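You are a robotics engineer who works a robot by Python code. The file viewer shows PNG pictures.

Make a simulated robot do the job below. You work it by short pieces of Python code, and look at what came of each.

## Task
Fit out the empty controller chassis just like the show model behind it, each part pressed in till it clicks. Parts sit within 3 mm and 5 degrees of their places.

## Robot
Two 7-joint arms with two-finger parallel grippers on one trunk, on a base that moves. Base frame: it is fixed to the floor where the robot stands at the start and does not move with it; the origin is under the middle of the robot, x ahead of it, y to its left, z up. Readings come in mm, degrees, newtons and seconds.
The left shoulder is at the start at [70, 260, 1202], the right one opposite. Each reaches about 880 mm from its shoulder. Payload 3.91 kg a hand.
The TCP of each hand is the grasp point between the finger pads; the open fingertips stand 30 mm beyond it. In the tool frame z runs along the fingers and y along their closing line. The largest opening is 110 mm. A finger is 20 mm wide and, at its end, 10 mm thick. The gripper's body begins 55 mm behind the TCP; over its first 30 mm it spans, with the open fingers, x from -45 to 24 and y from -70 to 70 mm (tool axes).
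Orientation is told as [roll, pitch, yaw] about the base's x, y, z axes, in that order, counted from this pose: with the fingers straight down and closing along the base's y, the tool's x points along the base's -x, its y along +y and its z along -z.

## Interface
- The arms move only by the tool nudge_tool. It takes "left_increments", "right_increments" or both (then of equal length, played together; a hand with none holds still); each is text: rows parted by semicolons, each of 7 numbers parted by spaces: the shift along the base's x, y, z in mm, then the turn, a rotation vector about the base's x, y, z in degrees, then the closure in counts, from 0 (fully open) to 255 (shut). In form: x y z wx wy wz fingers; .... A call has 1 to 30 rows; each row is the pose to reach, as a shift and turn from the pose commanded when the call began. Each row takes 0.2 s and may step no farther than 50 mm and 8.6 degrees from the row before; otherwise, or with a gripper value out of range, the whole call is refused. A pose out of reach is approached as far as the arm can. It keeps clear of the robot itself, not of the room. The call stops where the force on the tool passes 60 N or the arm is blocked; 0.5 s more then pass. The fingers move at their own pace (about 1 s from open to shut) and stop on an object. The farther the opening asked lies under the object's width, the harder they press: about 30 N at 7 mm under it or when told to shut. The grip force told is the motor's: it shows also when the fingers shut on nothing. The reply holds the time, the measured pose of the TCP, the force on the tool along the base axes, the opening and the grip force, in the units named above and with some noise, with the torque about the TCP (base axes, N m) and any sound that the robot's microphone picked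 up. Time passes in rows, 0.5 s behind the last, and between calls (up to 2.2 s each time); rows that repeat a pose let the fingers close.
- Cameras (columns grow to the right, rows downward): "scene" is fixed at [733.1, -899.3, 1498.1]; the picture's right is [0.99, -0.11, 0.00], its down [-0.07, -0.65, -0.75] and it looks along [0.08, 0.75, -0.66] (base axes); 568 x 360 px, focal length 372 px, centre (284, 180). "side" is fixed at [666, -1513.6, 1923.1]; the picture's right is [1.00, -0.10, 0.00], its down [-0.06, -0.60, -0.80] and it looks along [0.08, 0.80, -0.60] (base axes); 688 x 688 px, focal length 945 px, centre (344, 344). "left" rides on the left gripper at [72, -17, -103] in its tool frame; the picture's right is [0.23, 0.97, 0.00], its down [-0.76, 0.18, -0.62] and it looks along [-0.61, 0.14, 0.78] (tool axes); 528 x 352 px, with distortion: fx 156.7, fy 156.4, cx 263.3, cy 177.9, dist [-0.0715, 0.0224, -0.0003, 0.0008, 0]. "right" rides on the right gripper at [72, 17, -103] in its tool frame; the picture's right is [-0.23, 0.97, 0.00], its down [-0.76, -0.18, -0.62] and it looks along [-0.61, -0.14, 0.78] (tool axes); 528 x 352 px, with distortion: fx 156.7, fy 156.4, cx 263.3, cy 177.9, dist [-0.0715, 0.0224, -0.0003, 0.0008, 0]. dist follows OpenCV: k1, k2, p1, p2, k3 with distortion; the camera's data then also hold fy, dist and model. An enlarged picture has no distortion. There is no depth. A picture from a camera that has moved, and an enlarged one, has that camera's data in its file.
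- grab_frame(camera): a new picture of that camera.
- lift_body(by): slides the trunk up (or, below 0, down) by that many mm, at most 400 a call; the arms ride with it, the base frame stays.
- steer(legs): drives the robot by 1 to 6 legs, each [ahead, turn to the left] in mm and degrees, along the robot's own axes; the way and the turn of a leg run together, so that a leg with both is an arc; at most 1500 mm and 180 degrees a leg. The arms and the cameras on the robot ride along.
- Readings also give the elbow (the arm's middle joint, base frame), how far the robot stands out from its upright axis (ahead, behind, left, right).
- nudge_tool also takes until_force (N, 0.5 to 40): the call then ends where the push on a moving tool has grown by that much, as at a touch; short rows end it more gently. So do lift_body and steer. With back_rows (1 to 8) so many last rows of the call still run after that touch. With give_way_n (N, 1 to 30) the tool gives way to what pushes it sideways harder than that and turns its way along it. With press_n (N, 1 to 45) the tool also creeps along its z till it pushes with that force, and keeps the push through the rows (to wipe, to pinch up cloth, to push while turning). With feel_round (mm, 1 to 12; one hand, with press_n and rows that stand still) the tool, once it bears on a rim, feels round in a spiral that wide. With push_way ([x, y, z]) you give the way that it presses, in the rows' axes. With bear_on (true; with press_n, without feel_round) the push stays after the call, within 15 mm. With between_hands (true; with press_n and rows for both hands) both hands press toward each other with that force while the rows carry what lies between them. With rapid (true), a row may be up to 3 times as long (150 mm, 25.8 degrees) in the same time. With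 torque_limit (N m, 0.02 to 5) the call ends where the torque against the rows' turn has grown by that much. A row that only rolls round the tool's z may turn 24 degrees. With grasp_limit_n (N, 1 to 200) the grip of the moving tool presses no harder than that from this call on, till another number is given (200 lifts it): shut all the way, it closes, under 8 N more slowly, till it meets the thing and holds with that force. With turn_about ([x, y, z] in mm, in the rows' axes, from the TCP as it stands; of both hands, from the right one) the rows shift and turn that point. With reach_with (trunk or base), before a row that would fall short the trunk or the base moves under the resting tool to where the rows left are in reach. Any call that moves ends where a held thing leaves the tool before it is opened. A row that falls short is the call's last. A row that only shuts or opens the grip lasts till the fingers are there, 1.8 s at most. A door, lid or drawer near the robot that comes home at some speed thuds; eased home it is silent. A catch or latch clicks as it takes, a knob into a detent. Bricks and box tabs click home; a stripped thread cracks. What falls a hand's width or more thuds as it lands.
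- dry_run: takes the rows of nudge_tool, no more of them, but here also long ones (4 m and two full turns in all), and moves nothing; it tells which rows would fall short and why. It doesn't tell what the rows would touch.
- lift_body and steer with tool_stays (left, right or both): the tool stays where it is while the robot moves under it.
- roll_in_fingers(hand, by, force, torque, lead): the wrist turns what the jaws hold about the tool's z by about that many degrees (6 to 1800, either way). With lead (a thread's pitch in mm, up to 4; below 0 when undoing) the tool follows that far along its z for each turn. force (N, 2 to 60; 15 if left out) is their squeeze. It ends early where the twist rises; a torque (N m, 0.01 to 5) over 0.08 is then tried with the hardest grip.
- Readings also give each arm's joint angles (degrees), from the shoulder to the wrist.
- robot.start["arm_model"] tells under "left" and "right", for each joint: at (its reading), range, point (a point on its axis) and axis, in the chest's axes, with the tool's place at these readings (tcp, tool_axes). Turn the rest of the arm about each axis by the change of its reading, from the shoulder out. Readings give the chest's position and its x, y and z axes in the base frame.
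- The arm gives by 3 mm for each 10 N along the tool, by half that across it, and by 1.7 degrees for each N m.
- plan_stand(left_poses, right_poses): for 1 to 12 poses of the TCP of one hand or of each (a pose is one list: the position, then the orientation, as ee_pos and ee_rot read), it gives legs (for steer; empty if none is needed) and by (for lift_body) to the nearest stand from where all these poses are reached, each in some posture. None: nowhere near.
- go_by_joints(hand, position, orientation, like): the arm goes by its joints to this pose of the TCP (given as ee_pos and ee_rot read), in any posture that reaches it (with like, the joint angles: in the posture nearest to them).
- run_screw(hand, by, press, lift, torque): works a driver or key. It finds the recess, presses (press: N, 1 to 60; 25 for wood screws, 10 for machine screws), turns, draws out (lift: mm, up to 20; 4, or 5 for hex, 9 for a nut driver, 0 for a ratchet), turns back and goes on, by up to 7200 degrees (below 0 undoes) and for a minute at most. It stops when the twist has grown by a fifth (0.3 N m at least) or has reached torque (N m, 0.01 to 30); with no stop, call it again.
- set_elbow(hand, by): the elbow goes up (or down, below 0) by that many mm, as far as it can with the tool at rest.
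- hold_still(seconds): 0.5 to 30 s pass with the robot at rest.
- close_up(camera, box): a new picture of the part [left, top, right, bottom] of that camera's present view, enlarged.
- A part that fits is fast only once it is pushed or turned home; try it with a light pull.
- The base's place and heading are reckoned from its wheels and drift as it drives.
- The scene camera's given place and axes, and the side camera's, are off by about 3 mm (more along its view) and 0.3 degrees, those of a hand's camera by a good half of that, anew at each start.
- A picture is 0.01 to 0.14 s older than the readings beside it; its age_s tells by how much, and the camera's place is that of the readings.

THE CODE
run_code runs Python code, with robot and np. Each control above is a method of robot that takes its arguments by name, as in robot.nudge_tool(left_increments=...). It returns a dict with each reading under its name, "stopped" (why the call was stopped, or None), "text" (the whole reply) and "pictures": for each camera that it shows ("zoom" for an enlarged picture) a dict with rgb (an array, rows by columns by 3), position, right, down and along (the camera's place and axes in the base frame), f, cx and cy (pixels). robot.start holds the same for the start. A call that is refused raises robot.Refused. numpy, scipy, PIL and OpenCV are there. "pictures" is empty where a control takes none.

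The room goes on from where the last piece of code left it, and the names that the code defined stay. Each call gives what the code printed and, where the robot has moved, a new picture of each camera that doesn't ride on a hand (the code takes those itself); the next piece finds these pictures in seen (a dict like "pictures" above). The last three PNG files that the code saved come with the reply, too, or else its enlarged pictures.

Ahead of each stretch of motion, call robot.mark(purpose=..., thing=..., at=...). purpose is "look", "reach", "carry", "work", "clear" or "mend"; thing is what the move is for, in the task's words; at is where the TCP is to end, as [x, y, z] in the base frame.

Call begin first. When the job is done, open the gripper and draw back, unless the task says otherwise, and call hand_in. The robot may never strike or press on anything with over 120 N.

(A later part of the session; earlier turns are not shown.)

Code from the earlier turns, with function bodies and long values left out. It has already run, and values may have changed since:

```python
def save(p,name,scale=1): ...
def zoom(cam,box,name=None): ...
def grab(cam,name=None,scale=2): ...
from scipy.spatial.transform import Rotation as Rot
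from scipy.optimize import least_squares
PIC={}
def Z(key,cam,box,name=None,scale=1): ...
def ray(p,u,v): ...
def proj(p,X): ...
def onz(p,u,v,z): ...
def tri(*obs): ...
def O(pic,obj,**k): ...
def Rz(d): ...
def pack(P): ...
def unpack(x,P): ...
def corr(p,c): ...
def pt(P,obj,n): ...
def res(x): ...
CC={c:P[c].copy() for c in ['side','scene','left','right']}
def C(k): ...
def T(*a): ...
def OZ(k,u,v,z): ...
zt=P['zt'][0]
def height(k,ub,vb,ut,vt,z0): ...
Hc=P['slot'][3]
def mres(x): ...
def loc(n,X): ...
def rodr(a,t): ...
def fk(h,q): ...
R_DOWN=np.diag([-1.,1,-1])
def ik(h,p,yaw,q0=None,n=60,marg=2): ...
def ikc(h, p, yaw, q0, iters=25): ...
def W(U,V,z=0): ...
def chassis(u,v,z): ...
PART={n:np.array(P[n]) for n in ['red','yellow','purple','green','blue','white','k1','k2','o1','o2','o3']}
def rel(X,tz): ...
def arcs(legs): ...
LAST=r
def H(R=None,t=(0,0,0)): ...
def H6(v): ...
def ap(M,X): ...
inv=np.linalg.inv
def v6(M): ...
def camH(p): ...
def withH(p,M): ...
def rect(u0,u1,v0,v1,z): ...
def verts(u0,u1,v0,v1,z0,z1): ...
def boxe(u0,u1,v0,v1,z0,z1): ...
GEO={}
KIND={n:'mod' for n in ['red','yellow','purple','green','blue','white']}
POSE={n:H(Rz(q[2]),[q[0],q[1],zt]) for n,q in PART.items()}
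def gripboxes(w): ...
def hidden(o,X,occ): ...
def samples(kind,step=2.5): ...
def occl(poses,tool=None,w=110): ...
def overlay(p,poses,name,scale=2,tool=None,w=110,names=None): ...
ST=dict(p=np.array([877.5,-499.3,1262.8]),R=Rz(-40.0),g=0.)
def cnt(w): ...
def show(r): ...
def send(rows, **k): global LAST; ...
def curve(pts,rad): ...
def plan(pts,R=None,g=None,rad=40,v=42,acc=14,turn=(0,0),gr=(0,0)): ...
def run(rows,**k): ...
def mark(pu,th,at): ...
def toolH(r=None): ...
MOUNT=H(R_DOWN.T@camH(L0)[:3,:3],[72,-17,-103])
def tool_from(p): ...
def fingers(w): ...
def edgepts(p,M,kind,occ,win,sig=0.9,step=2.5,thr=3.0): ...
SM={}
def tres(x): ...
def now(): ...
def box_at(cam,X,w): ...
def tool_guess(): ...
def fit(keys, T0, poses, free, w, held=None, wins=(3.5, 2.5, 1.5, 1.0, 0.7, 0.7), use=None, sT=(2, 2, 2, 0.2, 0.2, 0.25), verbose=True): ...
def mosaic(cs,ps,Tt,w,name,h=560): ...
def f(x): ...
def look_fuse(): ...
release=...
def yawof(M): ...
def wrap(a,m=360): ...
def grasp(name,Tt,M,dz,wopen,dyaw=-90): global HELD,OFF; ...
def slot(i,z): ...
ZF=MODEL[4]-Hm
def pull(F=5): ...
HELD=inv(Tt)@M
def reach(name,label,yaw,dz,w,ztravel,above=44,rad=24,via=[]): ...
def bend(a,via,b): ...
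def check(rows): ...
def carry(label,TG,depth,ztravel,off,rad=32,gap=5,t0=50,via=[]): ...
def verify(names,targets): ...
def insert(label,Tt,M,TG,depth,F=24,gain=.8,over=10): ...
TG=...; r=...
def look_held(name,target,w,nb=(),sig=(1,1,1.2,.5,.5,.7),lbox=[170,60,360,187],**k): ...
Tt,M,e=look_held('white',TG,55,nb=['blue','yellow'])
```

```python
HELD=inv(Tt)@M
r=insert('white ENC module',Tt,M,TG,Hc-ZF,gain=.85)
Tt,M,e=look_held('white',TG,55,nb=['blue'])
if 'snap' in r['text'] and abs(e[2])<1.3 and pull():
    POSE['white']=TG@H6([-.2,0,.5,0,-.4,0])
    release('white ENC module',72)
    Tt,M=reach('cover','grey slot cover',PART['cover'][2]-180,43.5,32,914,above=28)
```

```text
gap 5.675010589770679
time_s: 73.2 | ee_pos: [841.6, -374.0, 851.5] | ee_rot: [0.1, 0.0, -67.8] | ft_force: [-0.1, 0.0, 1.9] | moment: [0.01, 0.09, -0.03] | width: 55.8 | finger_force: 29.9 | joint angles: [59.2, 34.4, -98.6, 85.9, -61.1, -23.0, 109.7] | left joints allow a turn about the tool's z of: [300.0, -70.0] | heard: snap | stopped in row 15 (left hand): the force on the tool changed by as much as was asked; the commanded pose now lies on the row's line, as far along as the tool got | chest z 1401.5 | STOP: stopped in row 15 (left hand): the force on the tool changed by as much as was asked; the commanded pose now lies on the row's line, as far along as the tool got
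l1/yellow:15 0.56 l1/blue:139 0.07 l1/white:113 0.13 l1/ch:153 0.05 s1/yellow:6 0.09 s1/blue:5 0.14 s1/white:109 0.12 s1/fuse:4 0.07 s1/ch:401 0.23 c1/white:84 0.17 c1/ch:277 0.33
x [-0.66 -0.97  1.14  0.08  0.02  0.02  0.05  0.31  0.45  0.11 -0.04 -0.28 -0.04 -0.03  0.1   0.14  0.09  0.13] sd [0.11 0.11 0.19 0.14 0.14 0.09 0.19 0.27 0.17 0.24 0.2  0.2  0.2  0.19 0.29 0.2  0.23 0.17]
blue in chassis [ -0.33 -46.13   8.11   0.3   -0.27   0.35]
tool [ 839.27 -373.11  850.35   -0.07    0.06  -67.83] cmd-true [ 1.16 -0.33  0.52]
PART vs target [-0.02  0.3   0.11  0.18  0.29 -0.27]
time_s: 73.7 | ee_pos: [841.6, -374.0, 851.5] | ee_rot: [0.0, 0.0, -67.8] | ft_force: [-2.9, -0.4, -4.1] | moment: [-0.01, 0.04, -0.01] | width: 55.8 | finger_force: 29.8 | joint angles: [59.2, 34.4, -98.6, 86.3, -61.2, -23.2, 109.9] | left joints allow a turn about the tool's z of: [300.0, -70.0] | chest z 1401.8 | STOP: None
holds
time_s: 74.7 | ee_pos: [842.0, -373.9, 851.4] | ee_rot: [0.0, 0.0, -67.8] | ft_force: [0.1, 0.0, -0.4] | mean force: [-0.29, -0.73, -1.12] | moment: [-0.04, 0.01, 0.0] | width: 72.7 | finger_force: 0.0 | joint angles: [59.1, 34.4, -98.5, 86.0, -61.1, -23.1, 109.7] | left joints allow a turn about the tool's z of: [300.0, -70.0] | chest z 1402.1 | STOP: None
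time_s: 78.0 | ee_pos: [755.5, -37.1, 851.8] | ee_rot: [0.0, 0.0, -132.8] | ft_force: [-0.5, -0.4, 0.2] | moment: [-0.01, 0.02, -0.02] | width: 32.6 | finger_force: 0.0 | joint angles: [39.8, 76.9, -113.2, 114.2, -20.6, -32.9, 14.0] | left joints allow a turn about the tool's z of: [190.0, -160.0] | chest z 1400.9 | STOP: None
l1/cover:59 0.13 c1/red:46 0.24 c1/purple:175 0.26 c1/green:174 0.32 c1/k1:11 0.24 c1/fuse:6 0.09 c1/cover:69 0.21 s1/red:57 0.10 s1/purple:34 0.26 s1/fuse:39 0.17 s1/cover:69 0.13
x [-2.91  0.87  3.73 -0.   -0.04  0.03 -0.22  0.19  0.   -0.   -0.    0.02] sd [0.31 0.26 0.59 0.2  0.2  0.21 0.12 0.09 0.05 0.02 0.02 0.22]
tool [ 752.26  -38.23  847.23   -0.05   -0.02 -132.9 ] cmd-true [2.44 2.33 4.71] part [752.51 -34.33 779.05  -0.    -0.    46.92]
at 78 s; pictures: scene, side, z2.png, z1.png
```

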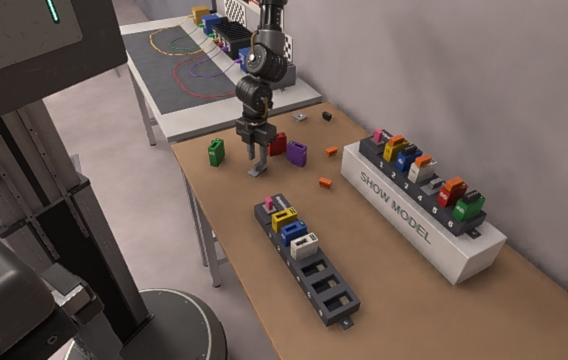

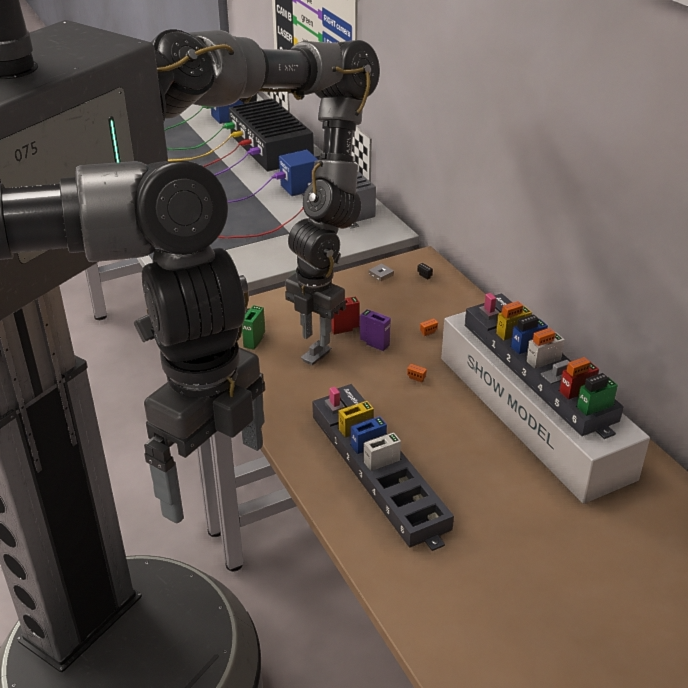

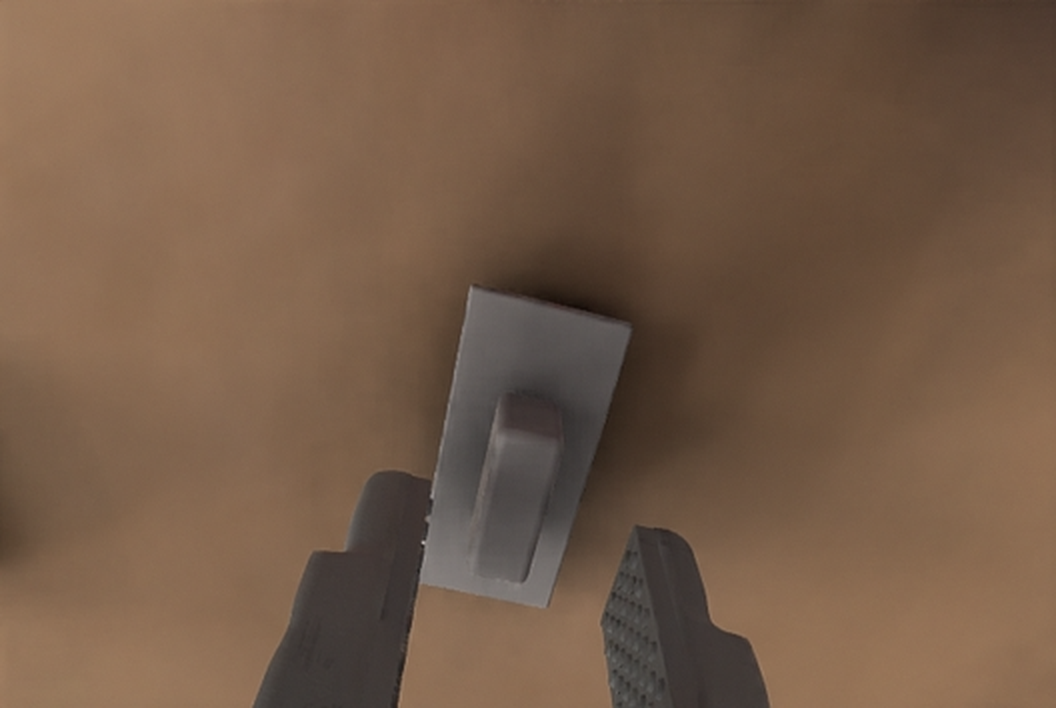

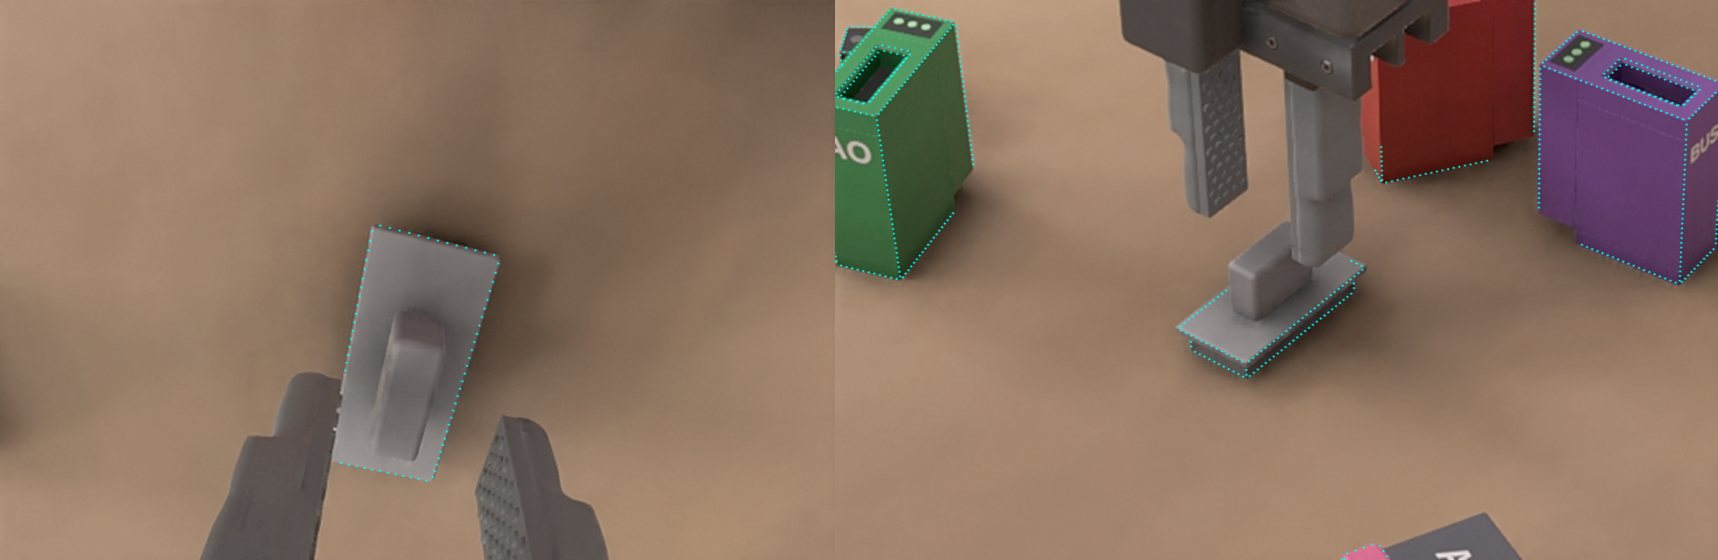

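```python
def fingers(w): 
    e=[]
    for s_ in(-1,1): 
        y=s_*(w/2+.7); e+=[((x,y,-25),(x,y,29.8)) for x in(-9.9,9.9)]+[((-9.9,y,29.8),(9.9,y,29.8))]
    GEO['fing']=dict(e=e,b=[]); KIND['fing']='fing'
def tightgrip(w): return [(-9.9,9.9,w/2+.7,w/2+10,-55,29.8),(-9.9,9.9,-w/2-10,-w/2-.7,-55,29.8)]+gripboxes(w)[4:]
def fit(keys,T0,poses,free,w,held=None,wins=(3.5,2.5,1.5,1.0,.7,.7),use=None,sT=(1.5,1.5,1.2,.2,.2,.25),verbose=True):
    fn=list(free); x=np.zeros(6+6*len(fn)); sg=np.concatenate([sT]+[free[n] for n in fn]).astype(float); w=LAST['left_width']; fingers(w)
    def state(x):
        Tt=T0@H6(x[:6]); ps=dict(poses); ps['fing']=Tt
        for i,n in enumerate(fn): ps[n]=(Tt@inv(T0) if n==held else np.eye(4))@poses[n]@H6(x[6+6*i:12+6*i])
        return Tt,ps,{k:(withH(PIC[k],Tt@MOUNT@H6(CC['left'])) if PIC[k]['cam']=='left' else FIX[k]) for k in keys}
    FIX={k:C(k) for k in keys}
    for win in wins:
        Tt,ps,cs=state(x); occ=occl(ps,Tt,w); E=[]
        for k in keys:
            hand=PIC[k]['cam']=='left'
            for n in (use or ps):
                oc=occ if not hand else occ[:-1]+[(Tt,occ[-1][1][:-1])]
                if n=='fing':
                    if hand: continue
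                    oc=occ[:-1]+[(Tt,tightgrip(w))]
                e=edgepts(cs[k],ps[n],KIND[n],oc,win)
                if e is not None and len(e[0])>3: E.append((k,n)+e)
        def f(x):
            Tt,ps,cs=state(x)
            return np.concatenate([((proj(cs[k],ap(ps[n],Xl))-uv)*nn).sum(1)/pm/.25 for k,n,Xl,uv,nn,pm in E])
        for _ in range(3):
            r0=f(x); wt=1/np.sqrt(1+(r0*.25/(win*.35))**2)*.5
            J=np.stack([(f(x+1e-3*d)-r0)/1e-3 for d in np.eye(len(x))],1)*wt[:,None]
            A=J.T@J+np.diag(1/sg**2); x=x-np.linalg.solve(A,J.T@(r0*wt)+x/sg**2)
    Tt,ps,cs=state(x); r0=f(x)*.25; i=0; info=[]
    for k,n,Xl,*_ in E:
        if len(Xl)>20: info.append('%s/%s:%d %.2f'%(k,n,len(Xl),np.median(np.abs(r0[i:i+len(Xl)]))))
        i+=len(Xl)
    if verbose: print(' '.join(info)); print('x',x[:12])
    SM.clear(); return Tt,ps,cs
GEO['cover']=dict(e=rect(-30.8,30.8,-14.8,14.8,9.3)+rect(-27.7,27.7,-11.8,11.8,0)+verts(-27.7,27.7,-11.8,11.8,0,7),b=[(-30.8,30.8,-14.8,14.8,7.4,9.3),(-27.7,27.7,-11.8,11.8,0,8),(-15,15,-6,6,9,28)])
Z('l2','left',[130,0,400,180])
Tt,ps,cs=fit(['l1','l2','c1','s1'],tool_guess(),POSE,{'cover':(.5,.5,.05,.02,.02,.8)},32); M=ps['cover']
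print('tool',v6(Tt@H(R_DOWN)),'cmd-true',ST['p']-Tt[:3,3],'part',v6(M)); mosaic({k:cs[k] for k in ['l2','s1']},ps,None,32,'z1.png',700)
print('handle top',[ap(inv(M),onz(cs['l1'],(u+.5)/2,(v+.5)/2,zt+27.5)) for u,v in [(494,427),(563,440),(526,586),(470,577)]])
```

```text
l1/cover:59 0.11 l2/red:62 0.13 l2/purple:58 0.43 l2/green:38 0.19 l2/cover:59 0.16 c1/red:47 0.25 c1/purple:175 0.26 c1/green:174 0.32 c1/cover:67 0.23 c1/fing:67 0.25 s1/red:47 0.10 s1/purple:34 0.26 s1/fuse:39 0.17 s1/cover:68 0.20 s1/fing:67 0.09
x [-0.57 -0.17  0.56  0.07 -0.09 -0.11  0.42  1.01  0.01  0.    0.    0.1 ]
tool [ 753.1   -35.81  850.4    -0.12   -0.07 -132.76] cmd-true [ 1.6  -0.09  1.55] part [752.35 -33.31 779.06   0.     0.    47.  ]
handle top [array([13.92,  6.38, 27.49]), array([14.5 , -5.72, 27.49]), array([-15.5 ,  -6.55,  27.49]), array([-16.11,   4.4 ,  27.49])]
at 78 s; pictures: z1.png
```

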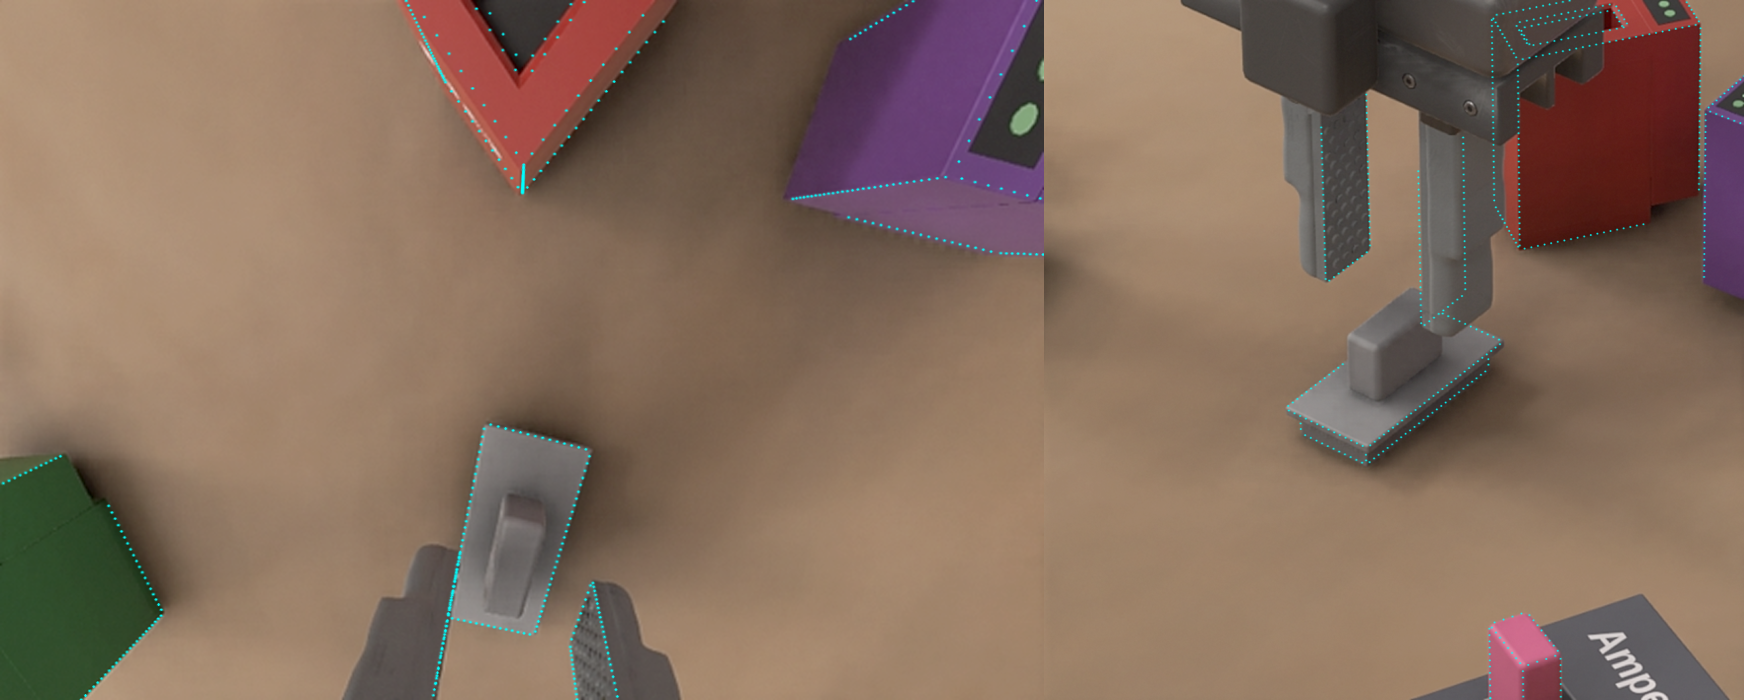

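```python
r=grasp('cover',Tt,M,43.5,24,dyaw=-180)
if 9<r['left_width']<14:
    TG=slot(4,Hc-7.3)
    r=carry('grey slot cover',TG,7.3,920,[1.5,-1.0,1.4],t0=60,rad=28)
    Tt,M,e=look_held('cover',TG,12,nb=['white'])
    save(PIC['l1'],'z2.png',2); save(PIC['s1'],'z3.png',1.5)
```

```text
corr [ -0.75   2.5  -27.84] -0.24269245664581263
time_s: 79.8 | ee_pos: [755.9, -32.7, 824.0] | ee_rot: [-0.1, 0.1, -133.1] | ft_force: [-0.1, 0.2, -0.3] | moment: [-0.02, 0.01, 0.02] | width: 10.4 | finger_force: 29.8 | joint angles: [36.9, 73.6, -113.4, 108.9, -16.8, -31.2, 12.4] | left joints allow a turn about the tool's z of: [190.0, -160.0] | chest z 1400.9 | STOP: None
time_s: 83.8 | ee_pos: [857.9, -419.4, 861.4] | ee_rot: [-0.3, -0.1, -157.7] | ft_force: [0.1, 0.3, -0.7] | moment: [0.0, 0.01, 0.0] | width: 10.4 | finger_force: 29.9 | joint angles: [63.6, 28.2, -101.1, 77.6, -61.8, -17.4, 19.7] | left joints allow a turn about the tool's z of: [210.0, -170.0] | chest z 1400.4 | STOP: None
l1/blue:26 0.18 l1/white:169 0.13 l1/cover:30 0.22 l1/ch:448 0.12 s1/blue:72 0.23 s1/white:92 0.10 s1/cover:75 0.23 s1/ch:490 0.22 s1/fing:35 0.18 c1/white:71 0.16 c1/cover:59 0.39 c1/ch:375 0.30 c1/fing:23 0.24
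x [-0.67  0.4  -0.08 -0.09  0.14  0.03 -1.45  0.17 -1.92 -0.52 -0.07 -0.33]
white in chassis [ -0.14 -92.     7.78   0.09   0.02   0.31]
tool [ 857.01 -418.41  860.87   -0.22    0.07 -157.71] cmd-true [0.6  1.24 0.67]
PART vs target [-1.34 -2.18 11.1  -0.42 -0.21  0.24]
at 84 s; pictures: scene, side, z1.png, z2.png, z3.png
```

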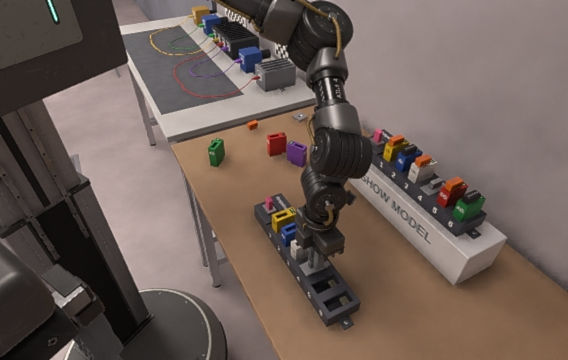

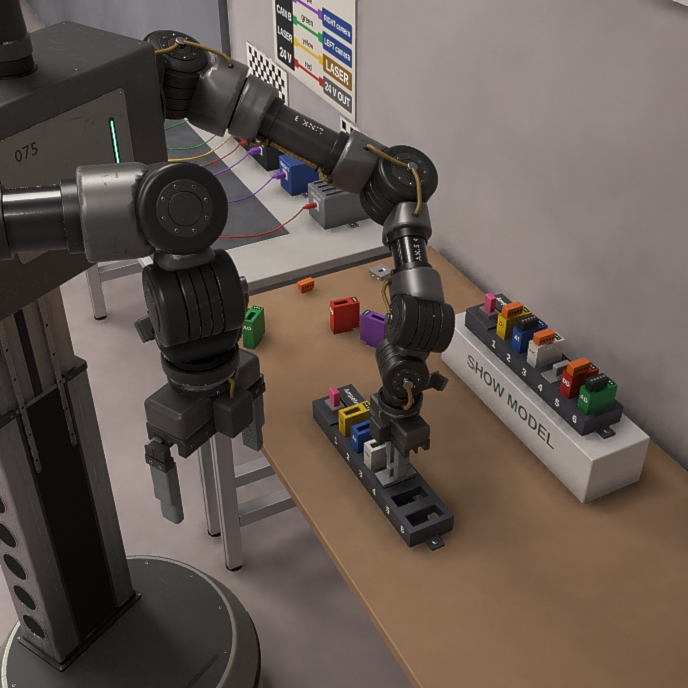

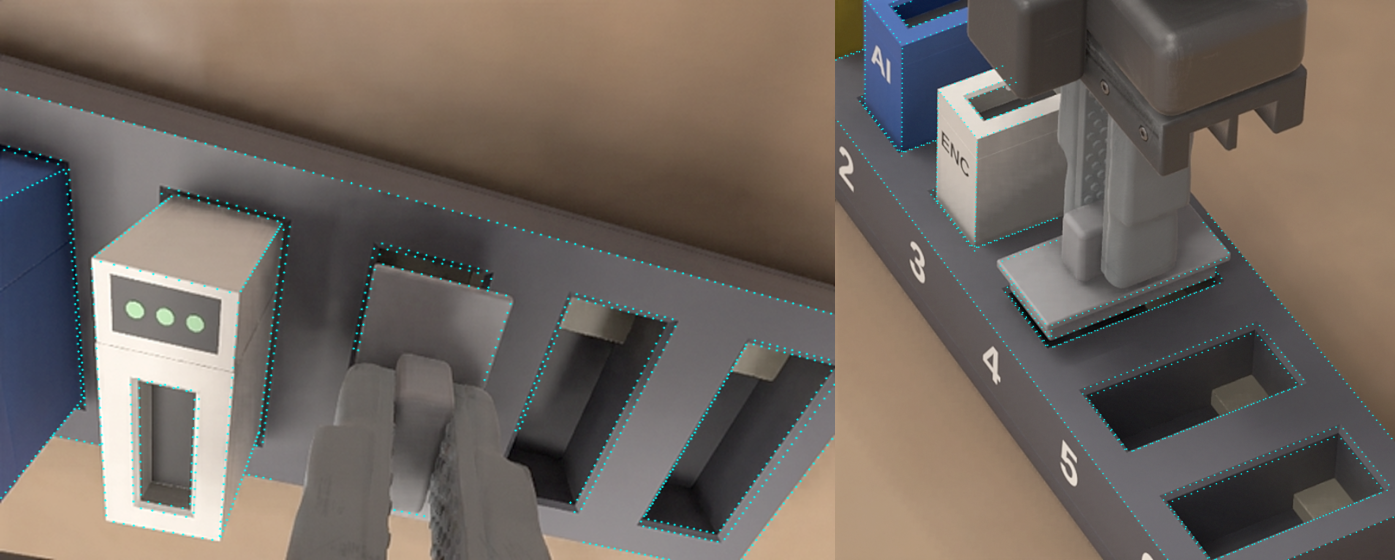

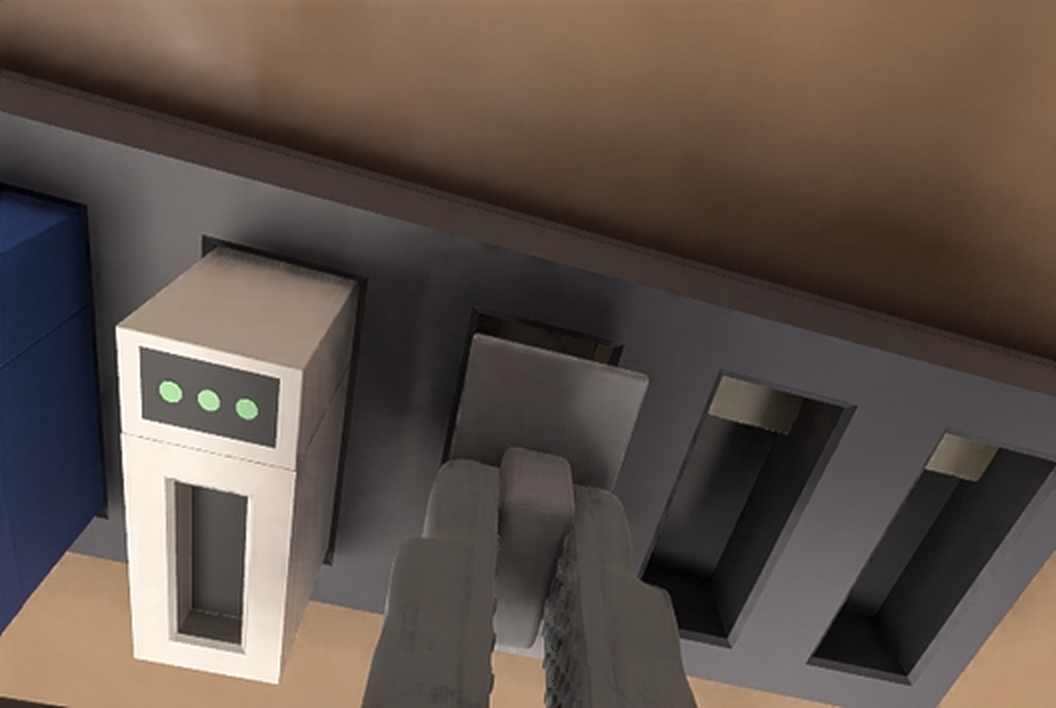

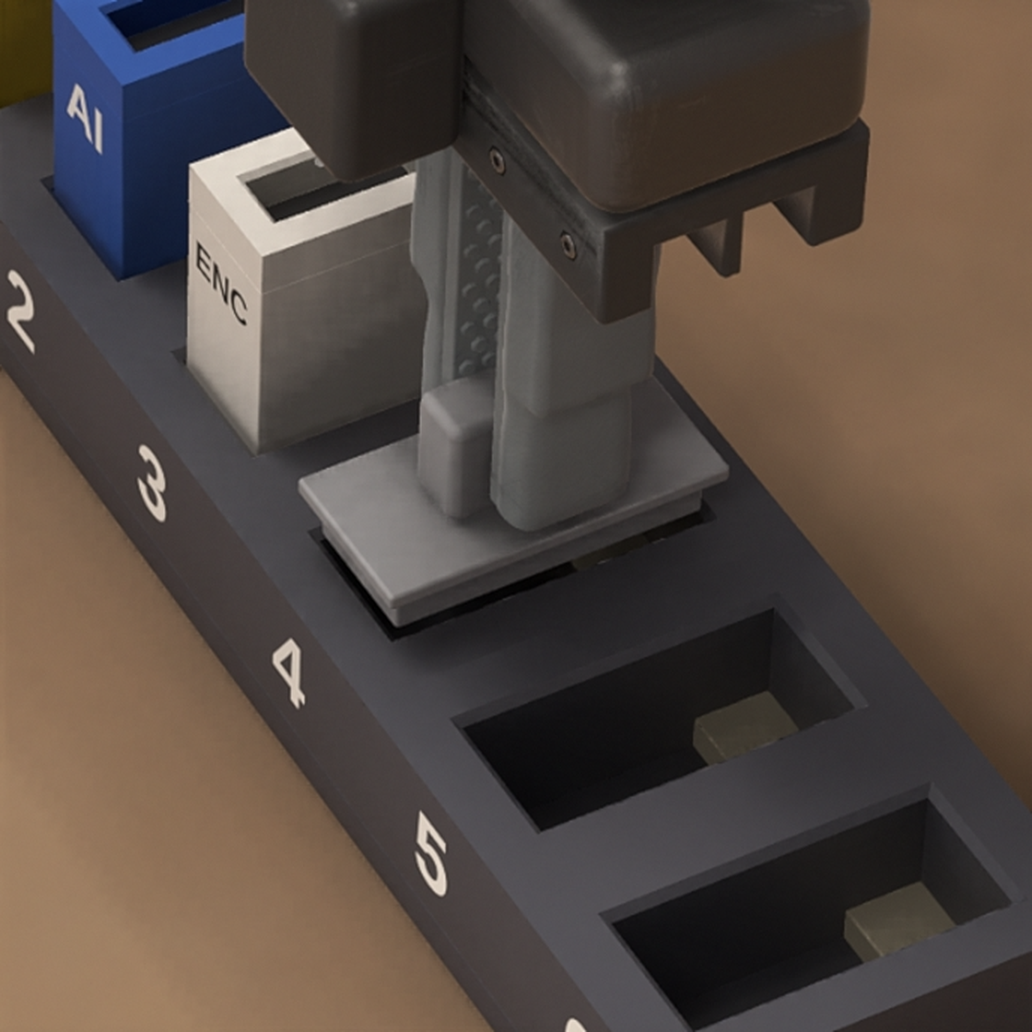

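```python
l1=withH(PIC['l1'],Tt@MOUNT@H6(CC['left']))
def f(x):
    Mx=TG@H(Rz(x[3]),x[:3]); a,b,hz=x[4:7]
    L=[(l1,2,(a,b,hz),(473,334)),(l1,2,(a,-b,hz),(649,374)),(C('s1'),1.5,(-a,b,hz),(299,482)),(C('s1'),1.5,(-a,-b,hz),(394,602)),(C('s1'),1.5,(a,-b,hz),(729,466)),
       (C('s1'),1.5,(-27.6,-11.7,0),(397,628)),(C('s1'),1.5,(-27.6,11.7,0),(322,533)),(C('s1'),1.5,(27.6,-11.7,0),(702,508))]
    return np.concatenate([proj(p,ap(Mx,X))[0]-(np.array(uv)+.5)/s_ for p,s_,X,uv in L])
s=least_squares(f,[0,0,11,0,30.5,14.5,9.6]); print(s.x,s.fun)
```

```text
[-1.56 -2.25 10.97  0.98 30.9  14.87 10.24] [-0.21  0.03 -0.66  0.74 -0.39 -0.02 -0.72 -0.79  0.42  1.01  1.61 -0.6   2.15  0.42 -2.23  0.16]
at 84 s; pictures: none, as the robot has not moved
```

```python
HELD=inv(Tt)@M
r=insert('grey slot cover',Tt,M,TG,7.3,gain=.85)
Tt,M,e=look_held('cover',TG,12); save(PIC['s1'],'z3.png',1.5)
if 'snap' in r['text'] and abs(e[2])<1.3 and pull(4.5):
    POSE['cover']=TG
    release('grey slot cover',21)
    Tt,M=reach('red','red DO module',PART['red'][2]-90,65,72,916,rad=20)
```

```text
gap 3.8024374913708927
time_s: 86.8 | ee_pos: [859.1, -417.0, 849.8] | ee_rot: [-0.2, -0.1, -158.2] | ft_force: [-3.0, 0.6, 2.6] | moment: [-0.01, 0.02, 0.01] | width: 10.4 | finger_force: 30.2 | joint angles: [63.1, 27.6, -103.0, 75.6, -59.3, -16.5, 18.0] | left joints allow a turn about the tool's z of: [210.0, -180.0] | heard: snap | stopped in row 11 (left hand): the force on the tool changed by as much as was asked; the commanded pose now lies on the row's line, as far along as the tool got | chest z 1401.6 | STOP: stopped in row 11 (left hand): the force on the tool changed by as much as was asked; the commanded pose now lies on the row's line, as far along as the tool got
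l1/blue:22 0.08 l1/white:138 0.16 l1/cover:30 0.20 l1/ch:361 0.12 s1/blue:67 0.23 s1/white:80 0.11 s1/cover:50 0.13 s1/ch:454 0.24 s1/fing:35 0.16 c1/white:65 0.15 c1/cover:31 0.21 c1/ch:322 0.31 c1/fing:23 0.22
x [-0.33 -0.19 -0.12 -0.01  0.18  0.07  0.07  0.26  0.35  0.34 -0.27 -0.34]
tool [ 857.73 -415.43  849.37   -0.18    0.07 -158.24] cmd-true [ 0.34  0.32 -0.43]
PART vs target [ 0.5   0.57 -0.05 -0.12 -0.49 -0.62]
time_s: 87.3 | ee_pos: [859.1, -417.0, 849.8] | ee_rot: [-0.3, -0.1, -158.2] | ft_force: [-1.8, 1.2, -4.2] | moment: [-0.05, -0.05, 0.02] | width: 10.4 | finger_force: 29.9 | joint angles: [63.1, 27.8, -103.0, 76.2, -59.5, -16.8, 18.4] | left joints allow a turn about the tool's z of: [210.0, -170.0] | chest z 1401.1 | STOP: None
holds
time_s: 89.0 | ee_pos: [859.2, -417.2, 849.7] | ee_rot: [-0.2, -0.1, -158.2] | ft_force: [-1.2, -0.4, 0.4] | mean force: [-0.14, -0.2, 0.23] | moment: [0.02, -0.01, 0.0] | width: 21.0 | finger_force: 0.1 | joint angles: [63.1, 27.7, -102.9, 75.9, -59.4, -16.7, 18.2] | left joints allow a turn about the tool's z of: [210.0, -170.0] | chest z 1401.7 | STOP: None
time_s: 92.7 | ee_pos: [820.7, 52.1, 891.3] | ee_rot: [-0.1, -0.1, -76.7] | ft_force: [0.3, 0.1, 0.6] | moment: [0.01, 0.01, 0.03] | width: 71.1 | finger_force: 0.1 | joint angles: [35.8, 89.5, -104.5, 106.2, -22.0, -15.3, 59.5] | left joints allow a turn about the tool's z of: [230.0, -110.0] | chest z 1401.6 | STOP: None
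l1/red:160 0.06 l1/purple:49 0.12 c1/red:203 0.13 c1/purple:209 0.25 c1/o1:90 0.20 c1/fing:70 0.09 s1/red:205 0.16 s1/purple:212 0.21 s1/o1:90 0.13 s1/fing:70 0.10
x [-1.2  -0.47  2.03  0.05  0.    0.11 -0.23  0.23  0.01  0.    0.    0.07]
tool [819.34  52.47 887.71  -0.15  -0.09 -76.85] cmd-true [ 0.65 -0.86  1.74] part [817.82  53.39 779.05   0.     0.    13.46]
at 93 s; pictures: scene, side, z3.png, z2.png, z1.png
```

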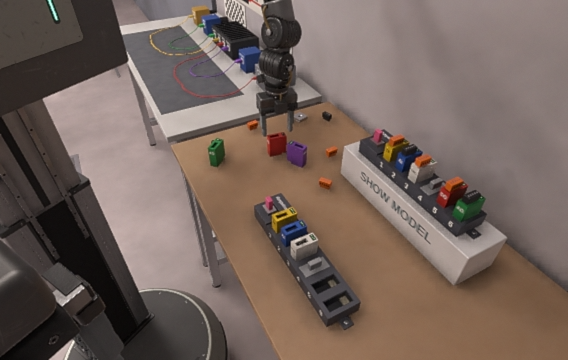

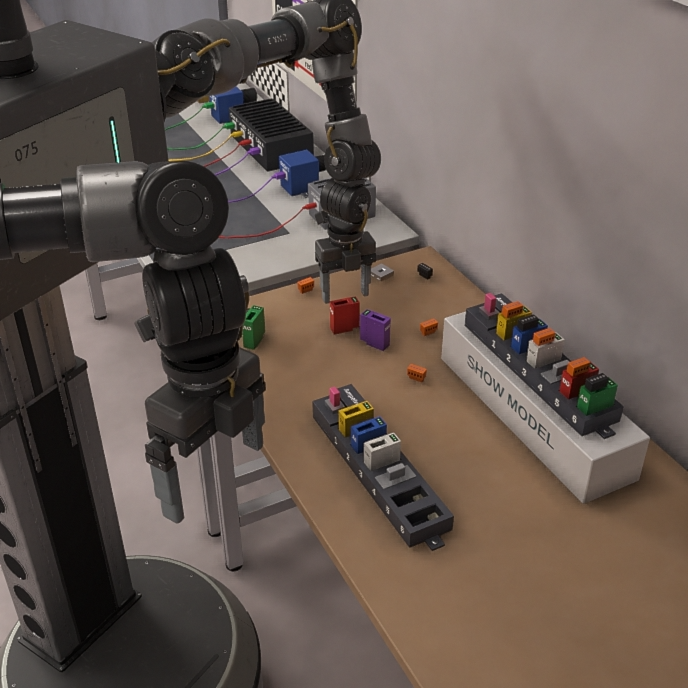

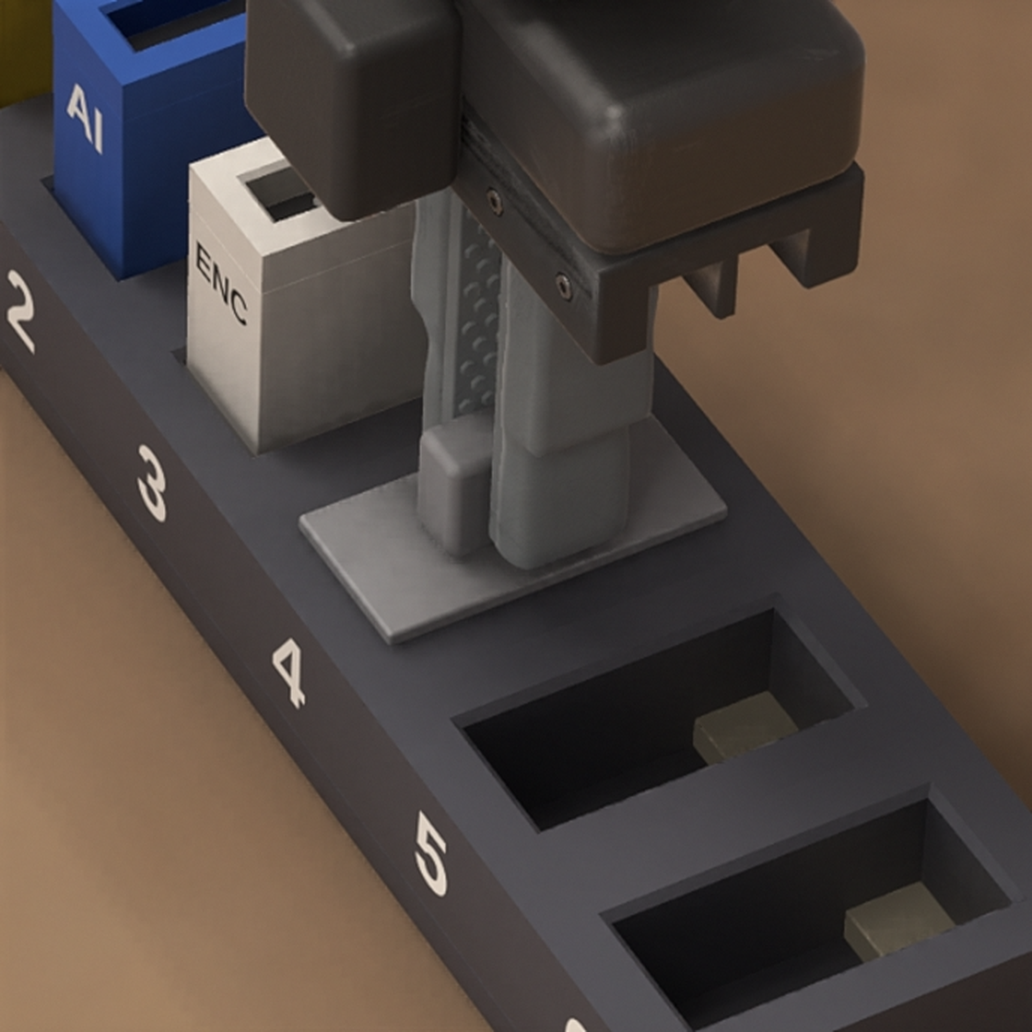

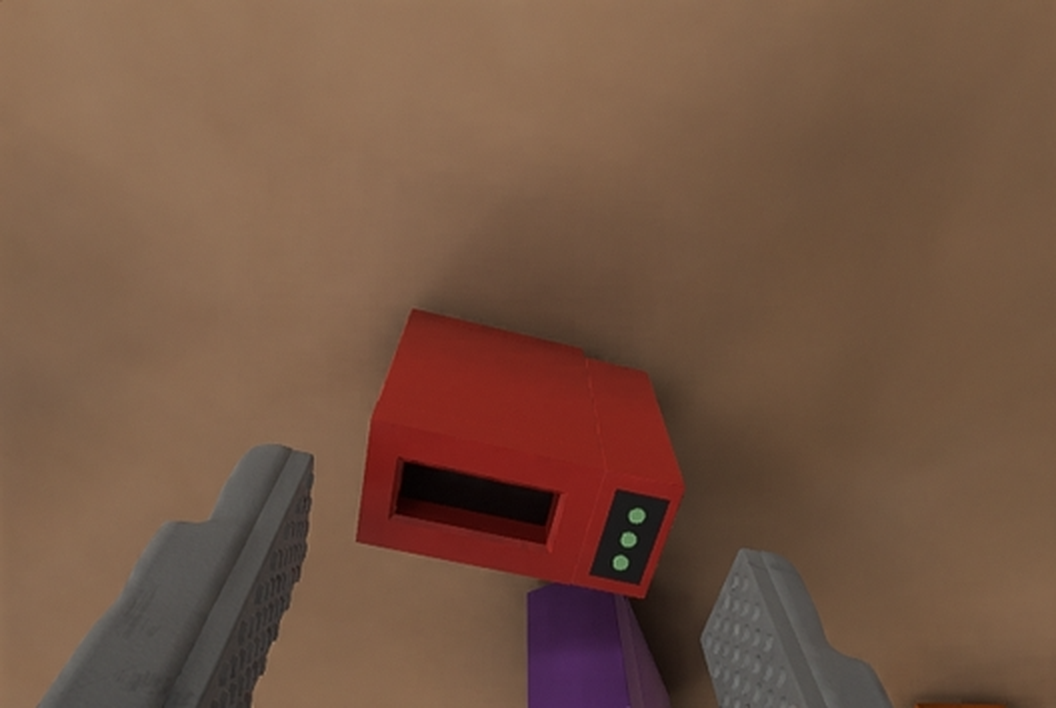

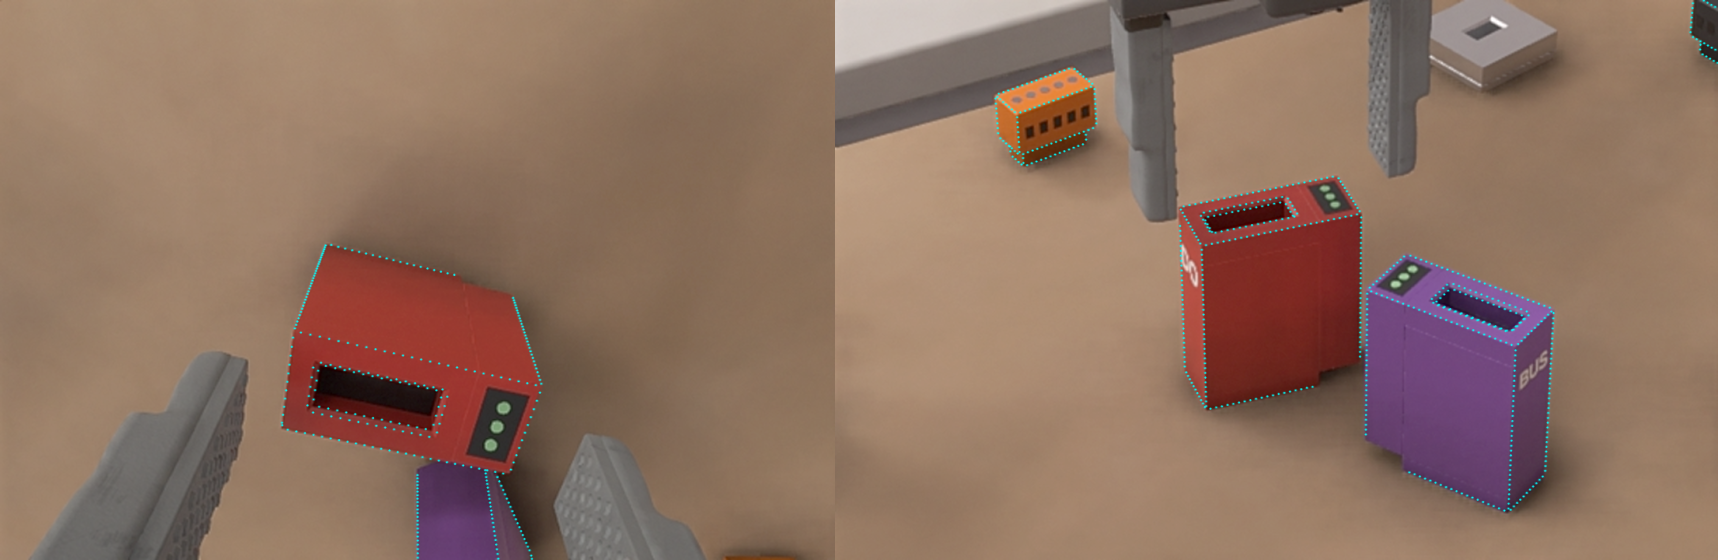

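```python
r=grasp('red',Tt,M,65,67)
if 50<r['left_width']<58:
    TG=slot(5,ZF)
    r=carry('red DO module',TG,Hc-ZF,943,[0.2,0.6,1.2],t0=80,rad=28)
    Tt,M,e=look_held('red',TG,55,nb=['white','cover'])
    save(PIC['l1'],'z2.png',2); save(PIC['s1'],'z3.png',1.5)
```

```text
corr [ -1.52   0.91 -43.66] 0.31810993684821653
time_s: 95.1 | ee_pos: [818.4, 51.9, 846.5] | ee_rot: [-0.2, -0.1, -76.3] | ft_force: [-0.2, 0.4, 0.5] | moment: [-0.04, 0.03, -0.02] | width: 55.5 | finger_force: 29.8 | joint angles: [32.3, 83.1, -106.0, 99.1, -16.9, -14.4, 60.0] | left joints allow a turn about the tool's z of: [230.0, -110.0] | chest z 1401.6 | STOP: None
time_s: 99.5 | ee_pos: [874.5, -460.6, 883.0] | ee_rot: [0.0, -0.1, -68.1] | ft_force: [0.4, 0.2, -2.2] | moment: [-0.01, -0.01, -0.02] | width: 55.6 | finger_force: 30.5 | joint angles: [65.0, 23.6, -96.8, 70.0, -65.9, -15.7, 106.2] | left joints allow a turn about the tool's z of: [300.0, -80.0] | chest z 1401.5 | STOP: None
l1/red:144 0.12 l1/white:21 0.27 l1/cover:70 0.05 l1/ch:133 0.05 s1/red:130 0.16 s1/white:31 0.10 s1/ch:334 0.22 s1/fing:38 0.14 c1/red:72 0.13 c1/ch:280 0.27 c1/fing:33 0.10
x [-1.1  -0.25  1.1  -0.03 -0.02  0.09 -0.31  0.99 -0.35 -0.24  0.2  -0.  ]
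white in chassis [ -0.23 -92.2    7.83   0.46  -0.22   0.29]
cover in chassis [  -0.07 -138.39   25.72    0.12    0.03    0.02]
tool [ 873.12 -459.3   880.57    0.08   -0.15  -68.25] cmd-true [0.23 0.9  2.27]
PART vs target [-0.18  0.66 28.8  -0.3  -0.03  0.04]
at 100 s; pictures: scene, side, z1.png, z2.png, z3.png
```

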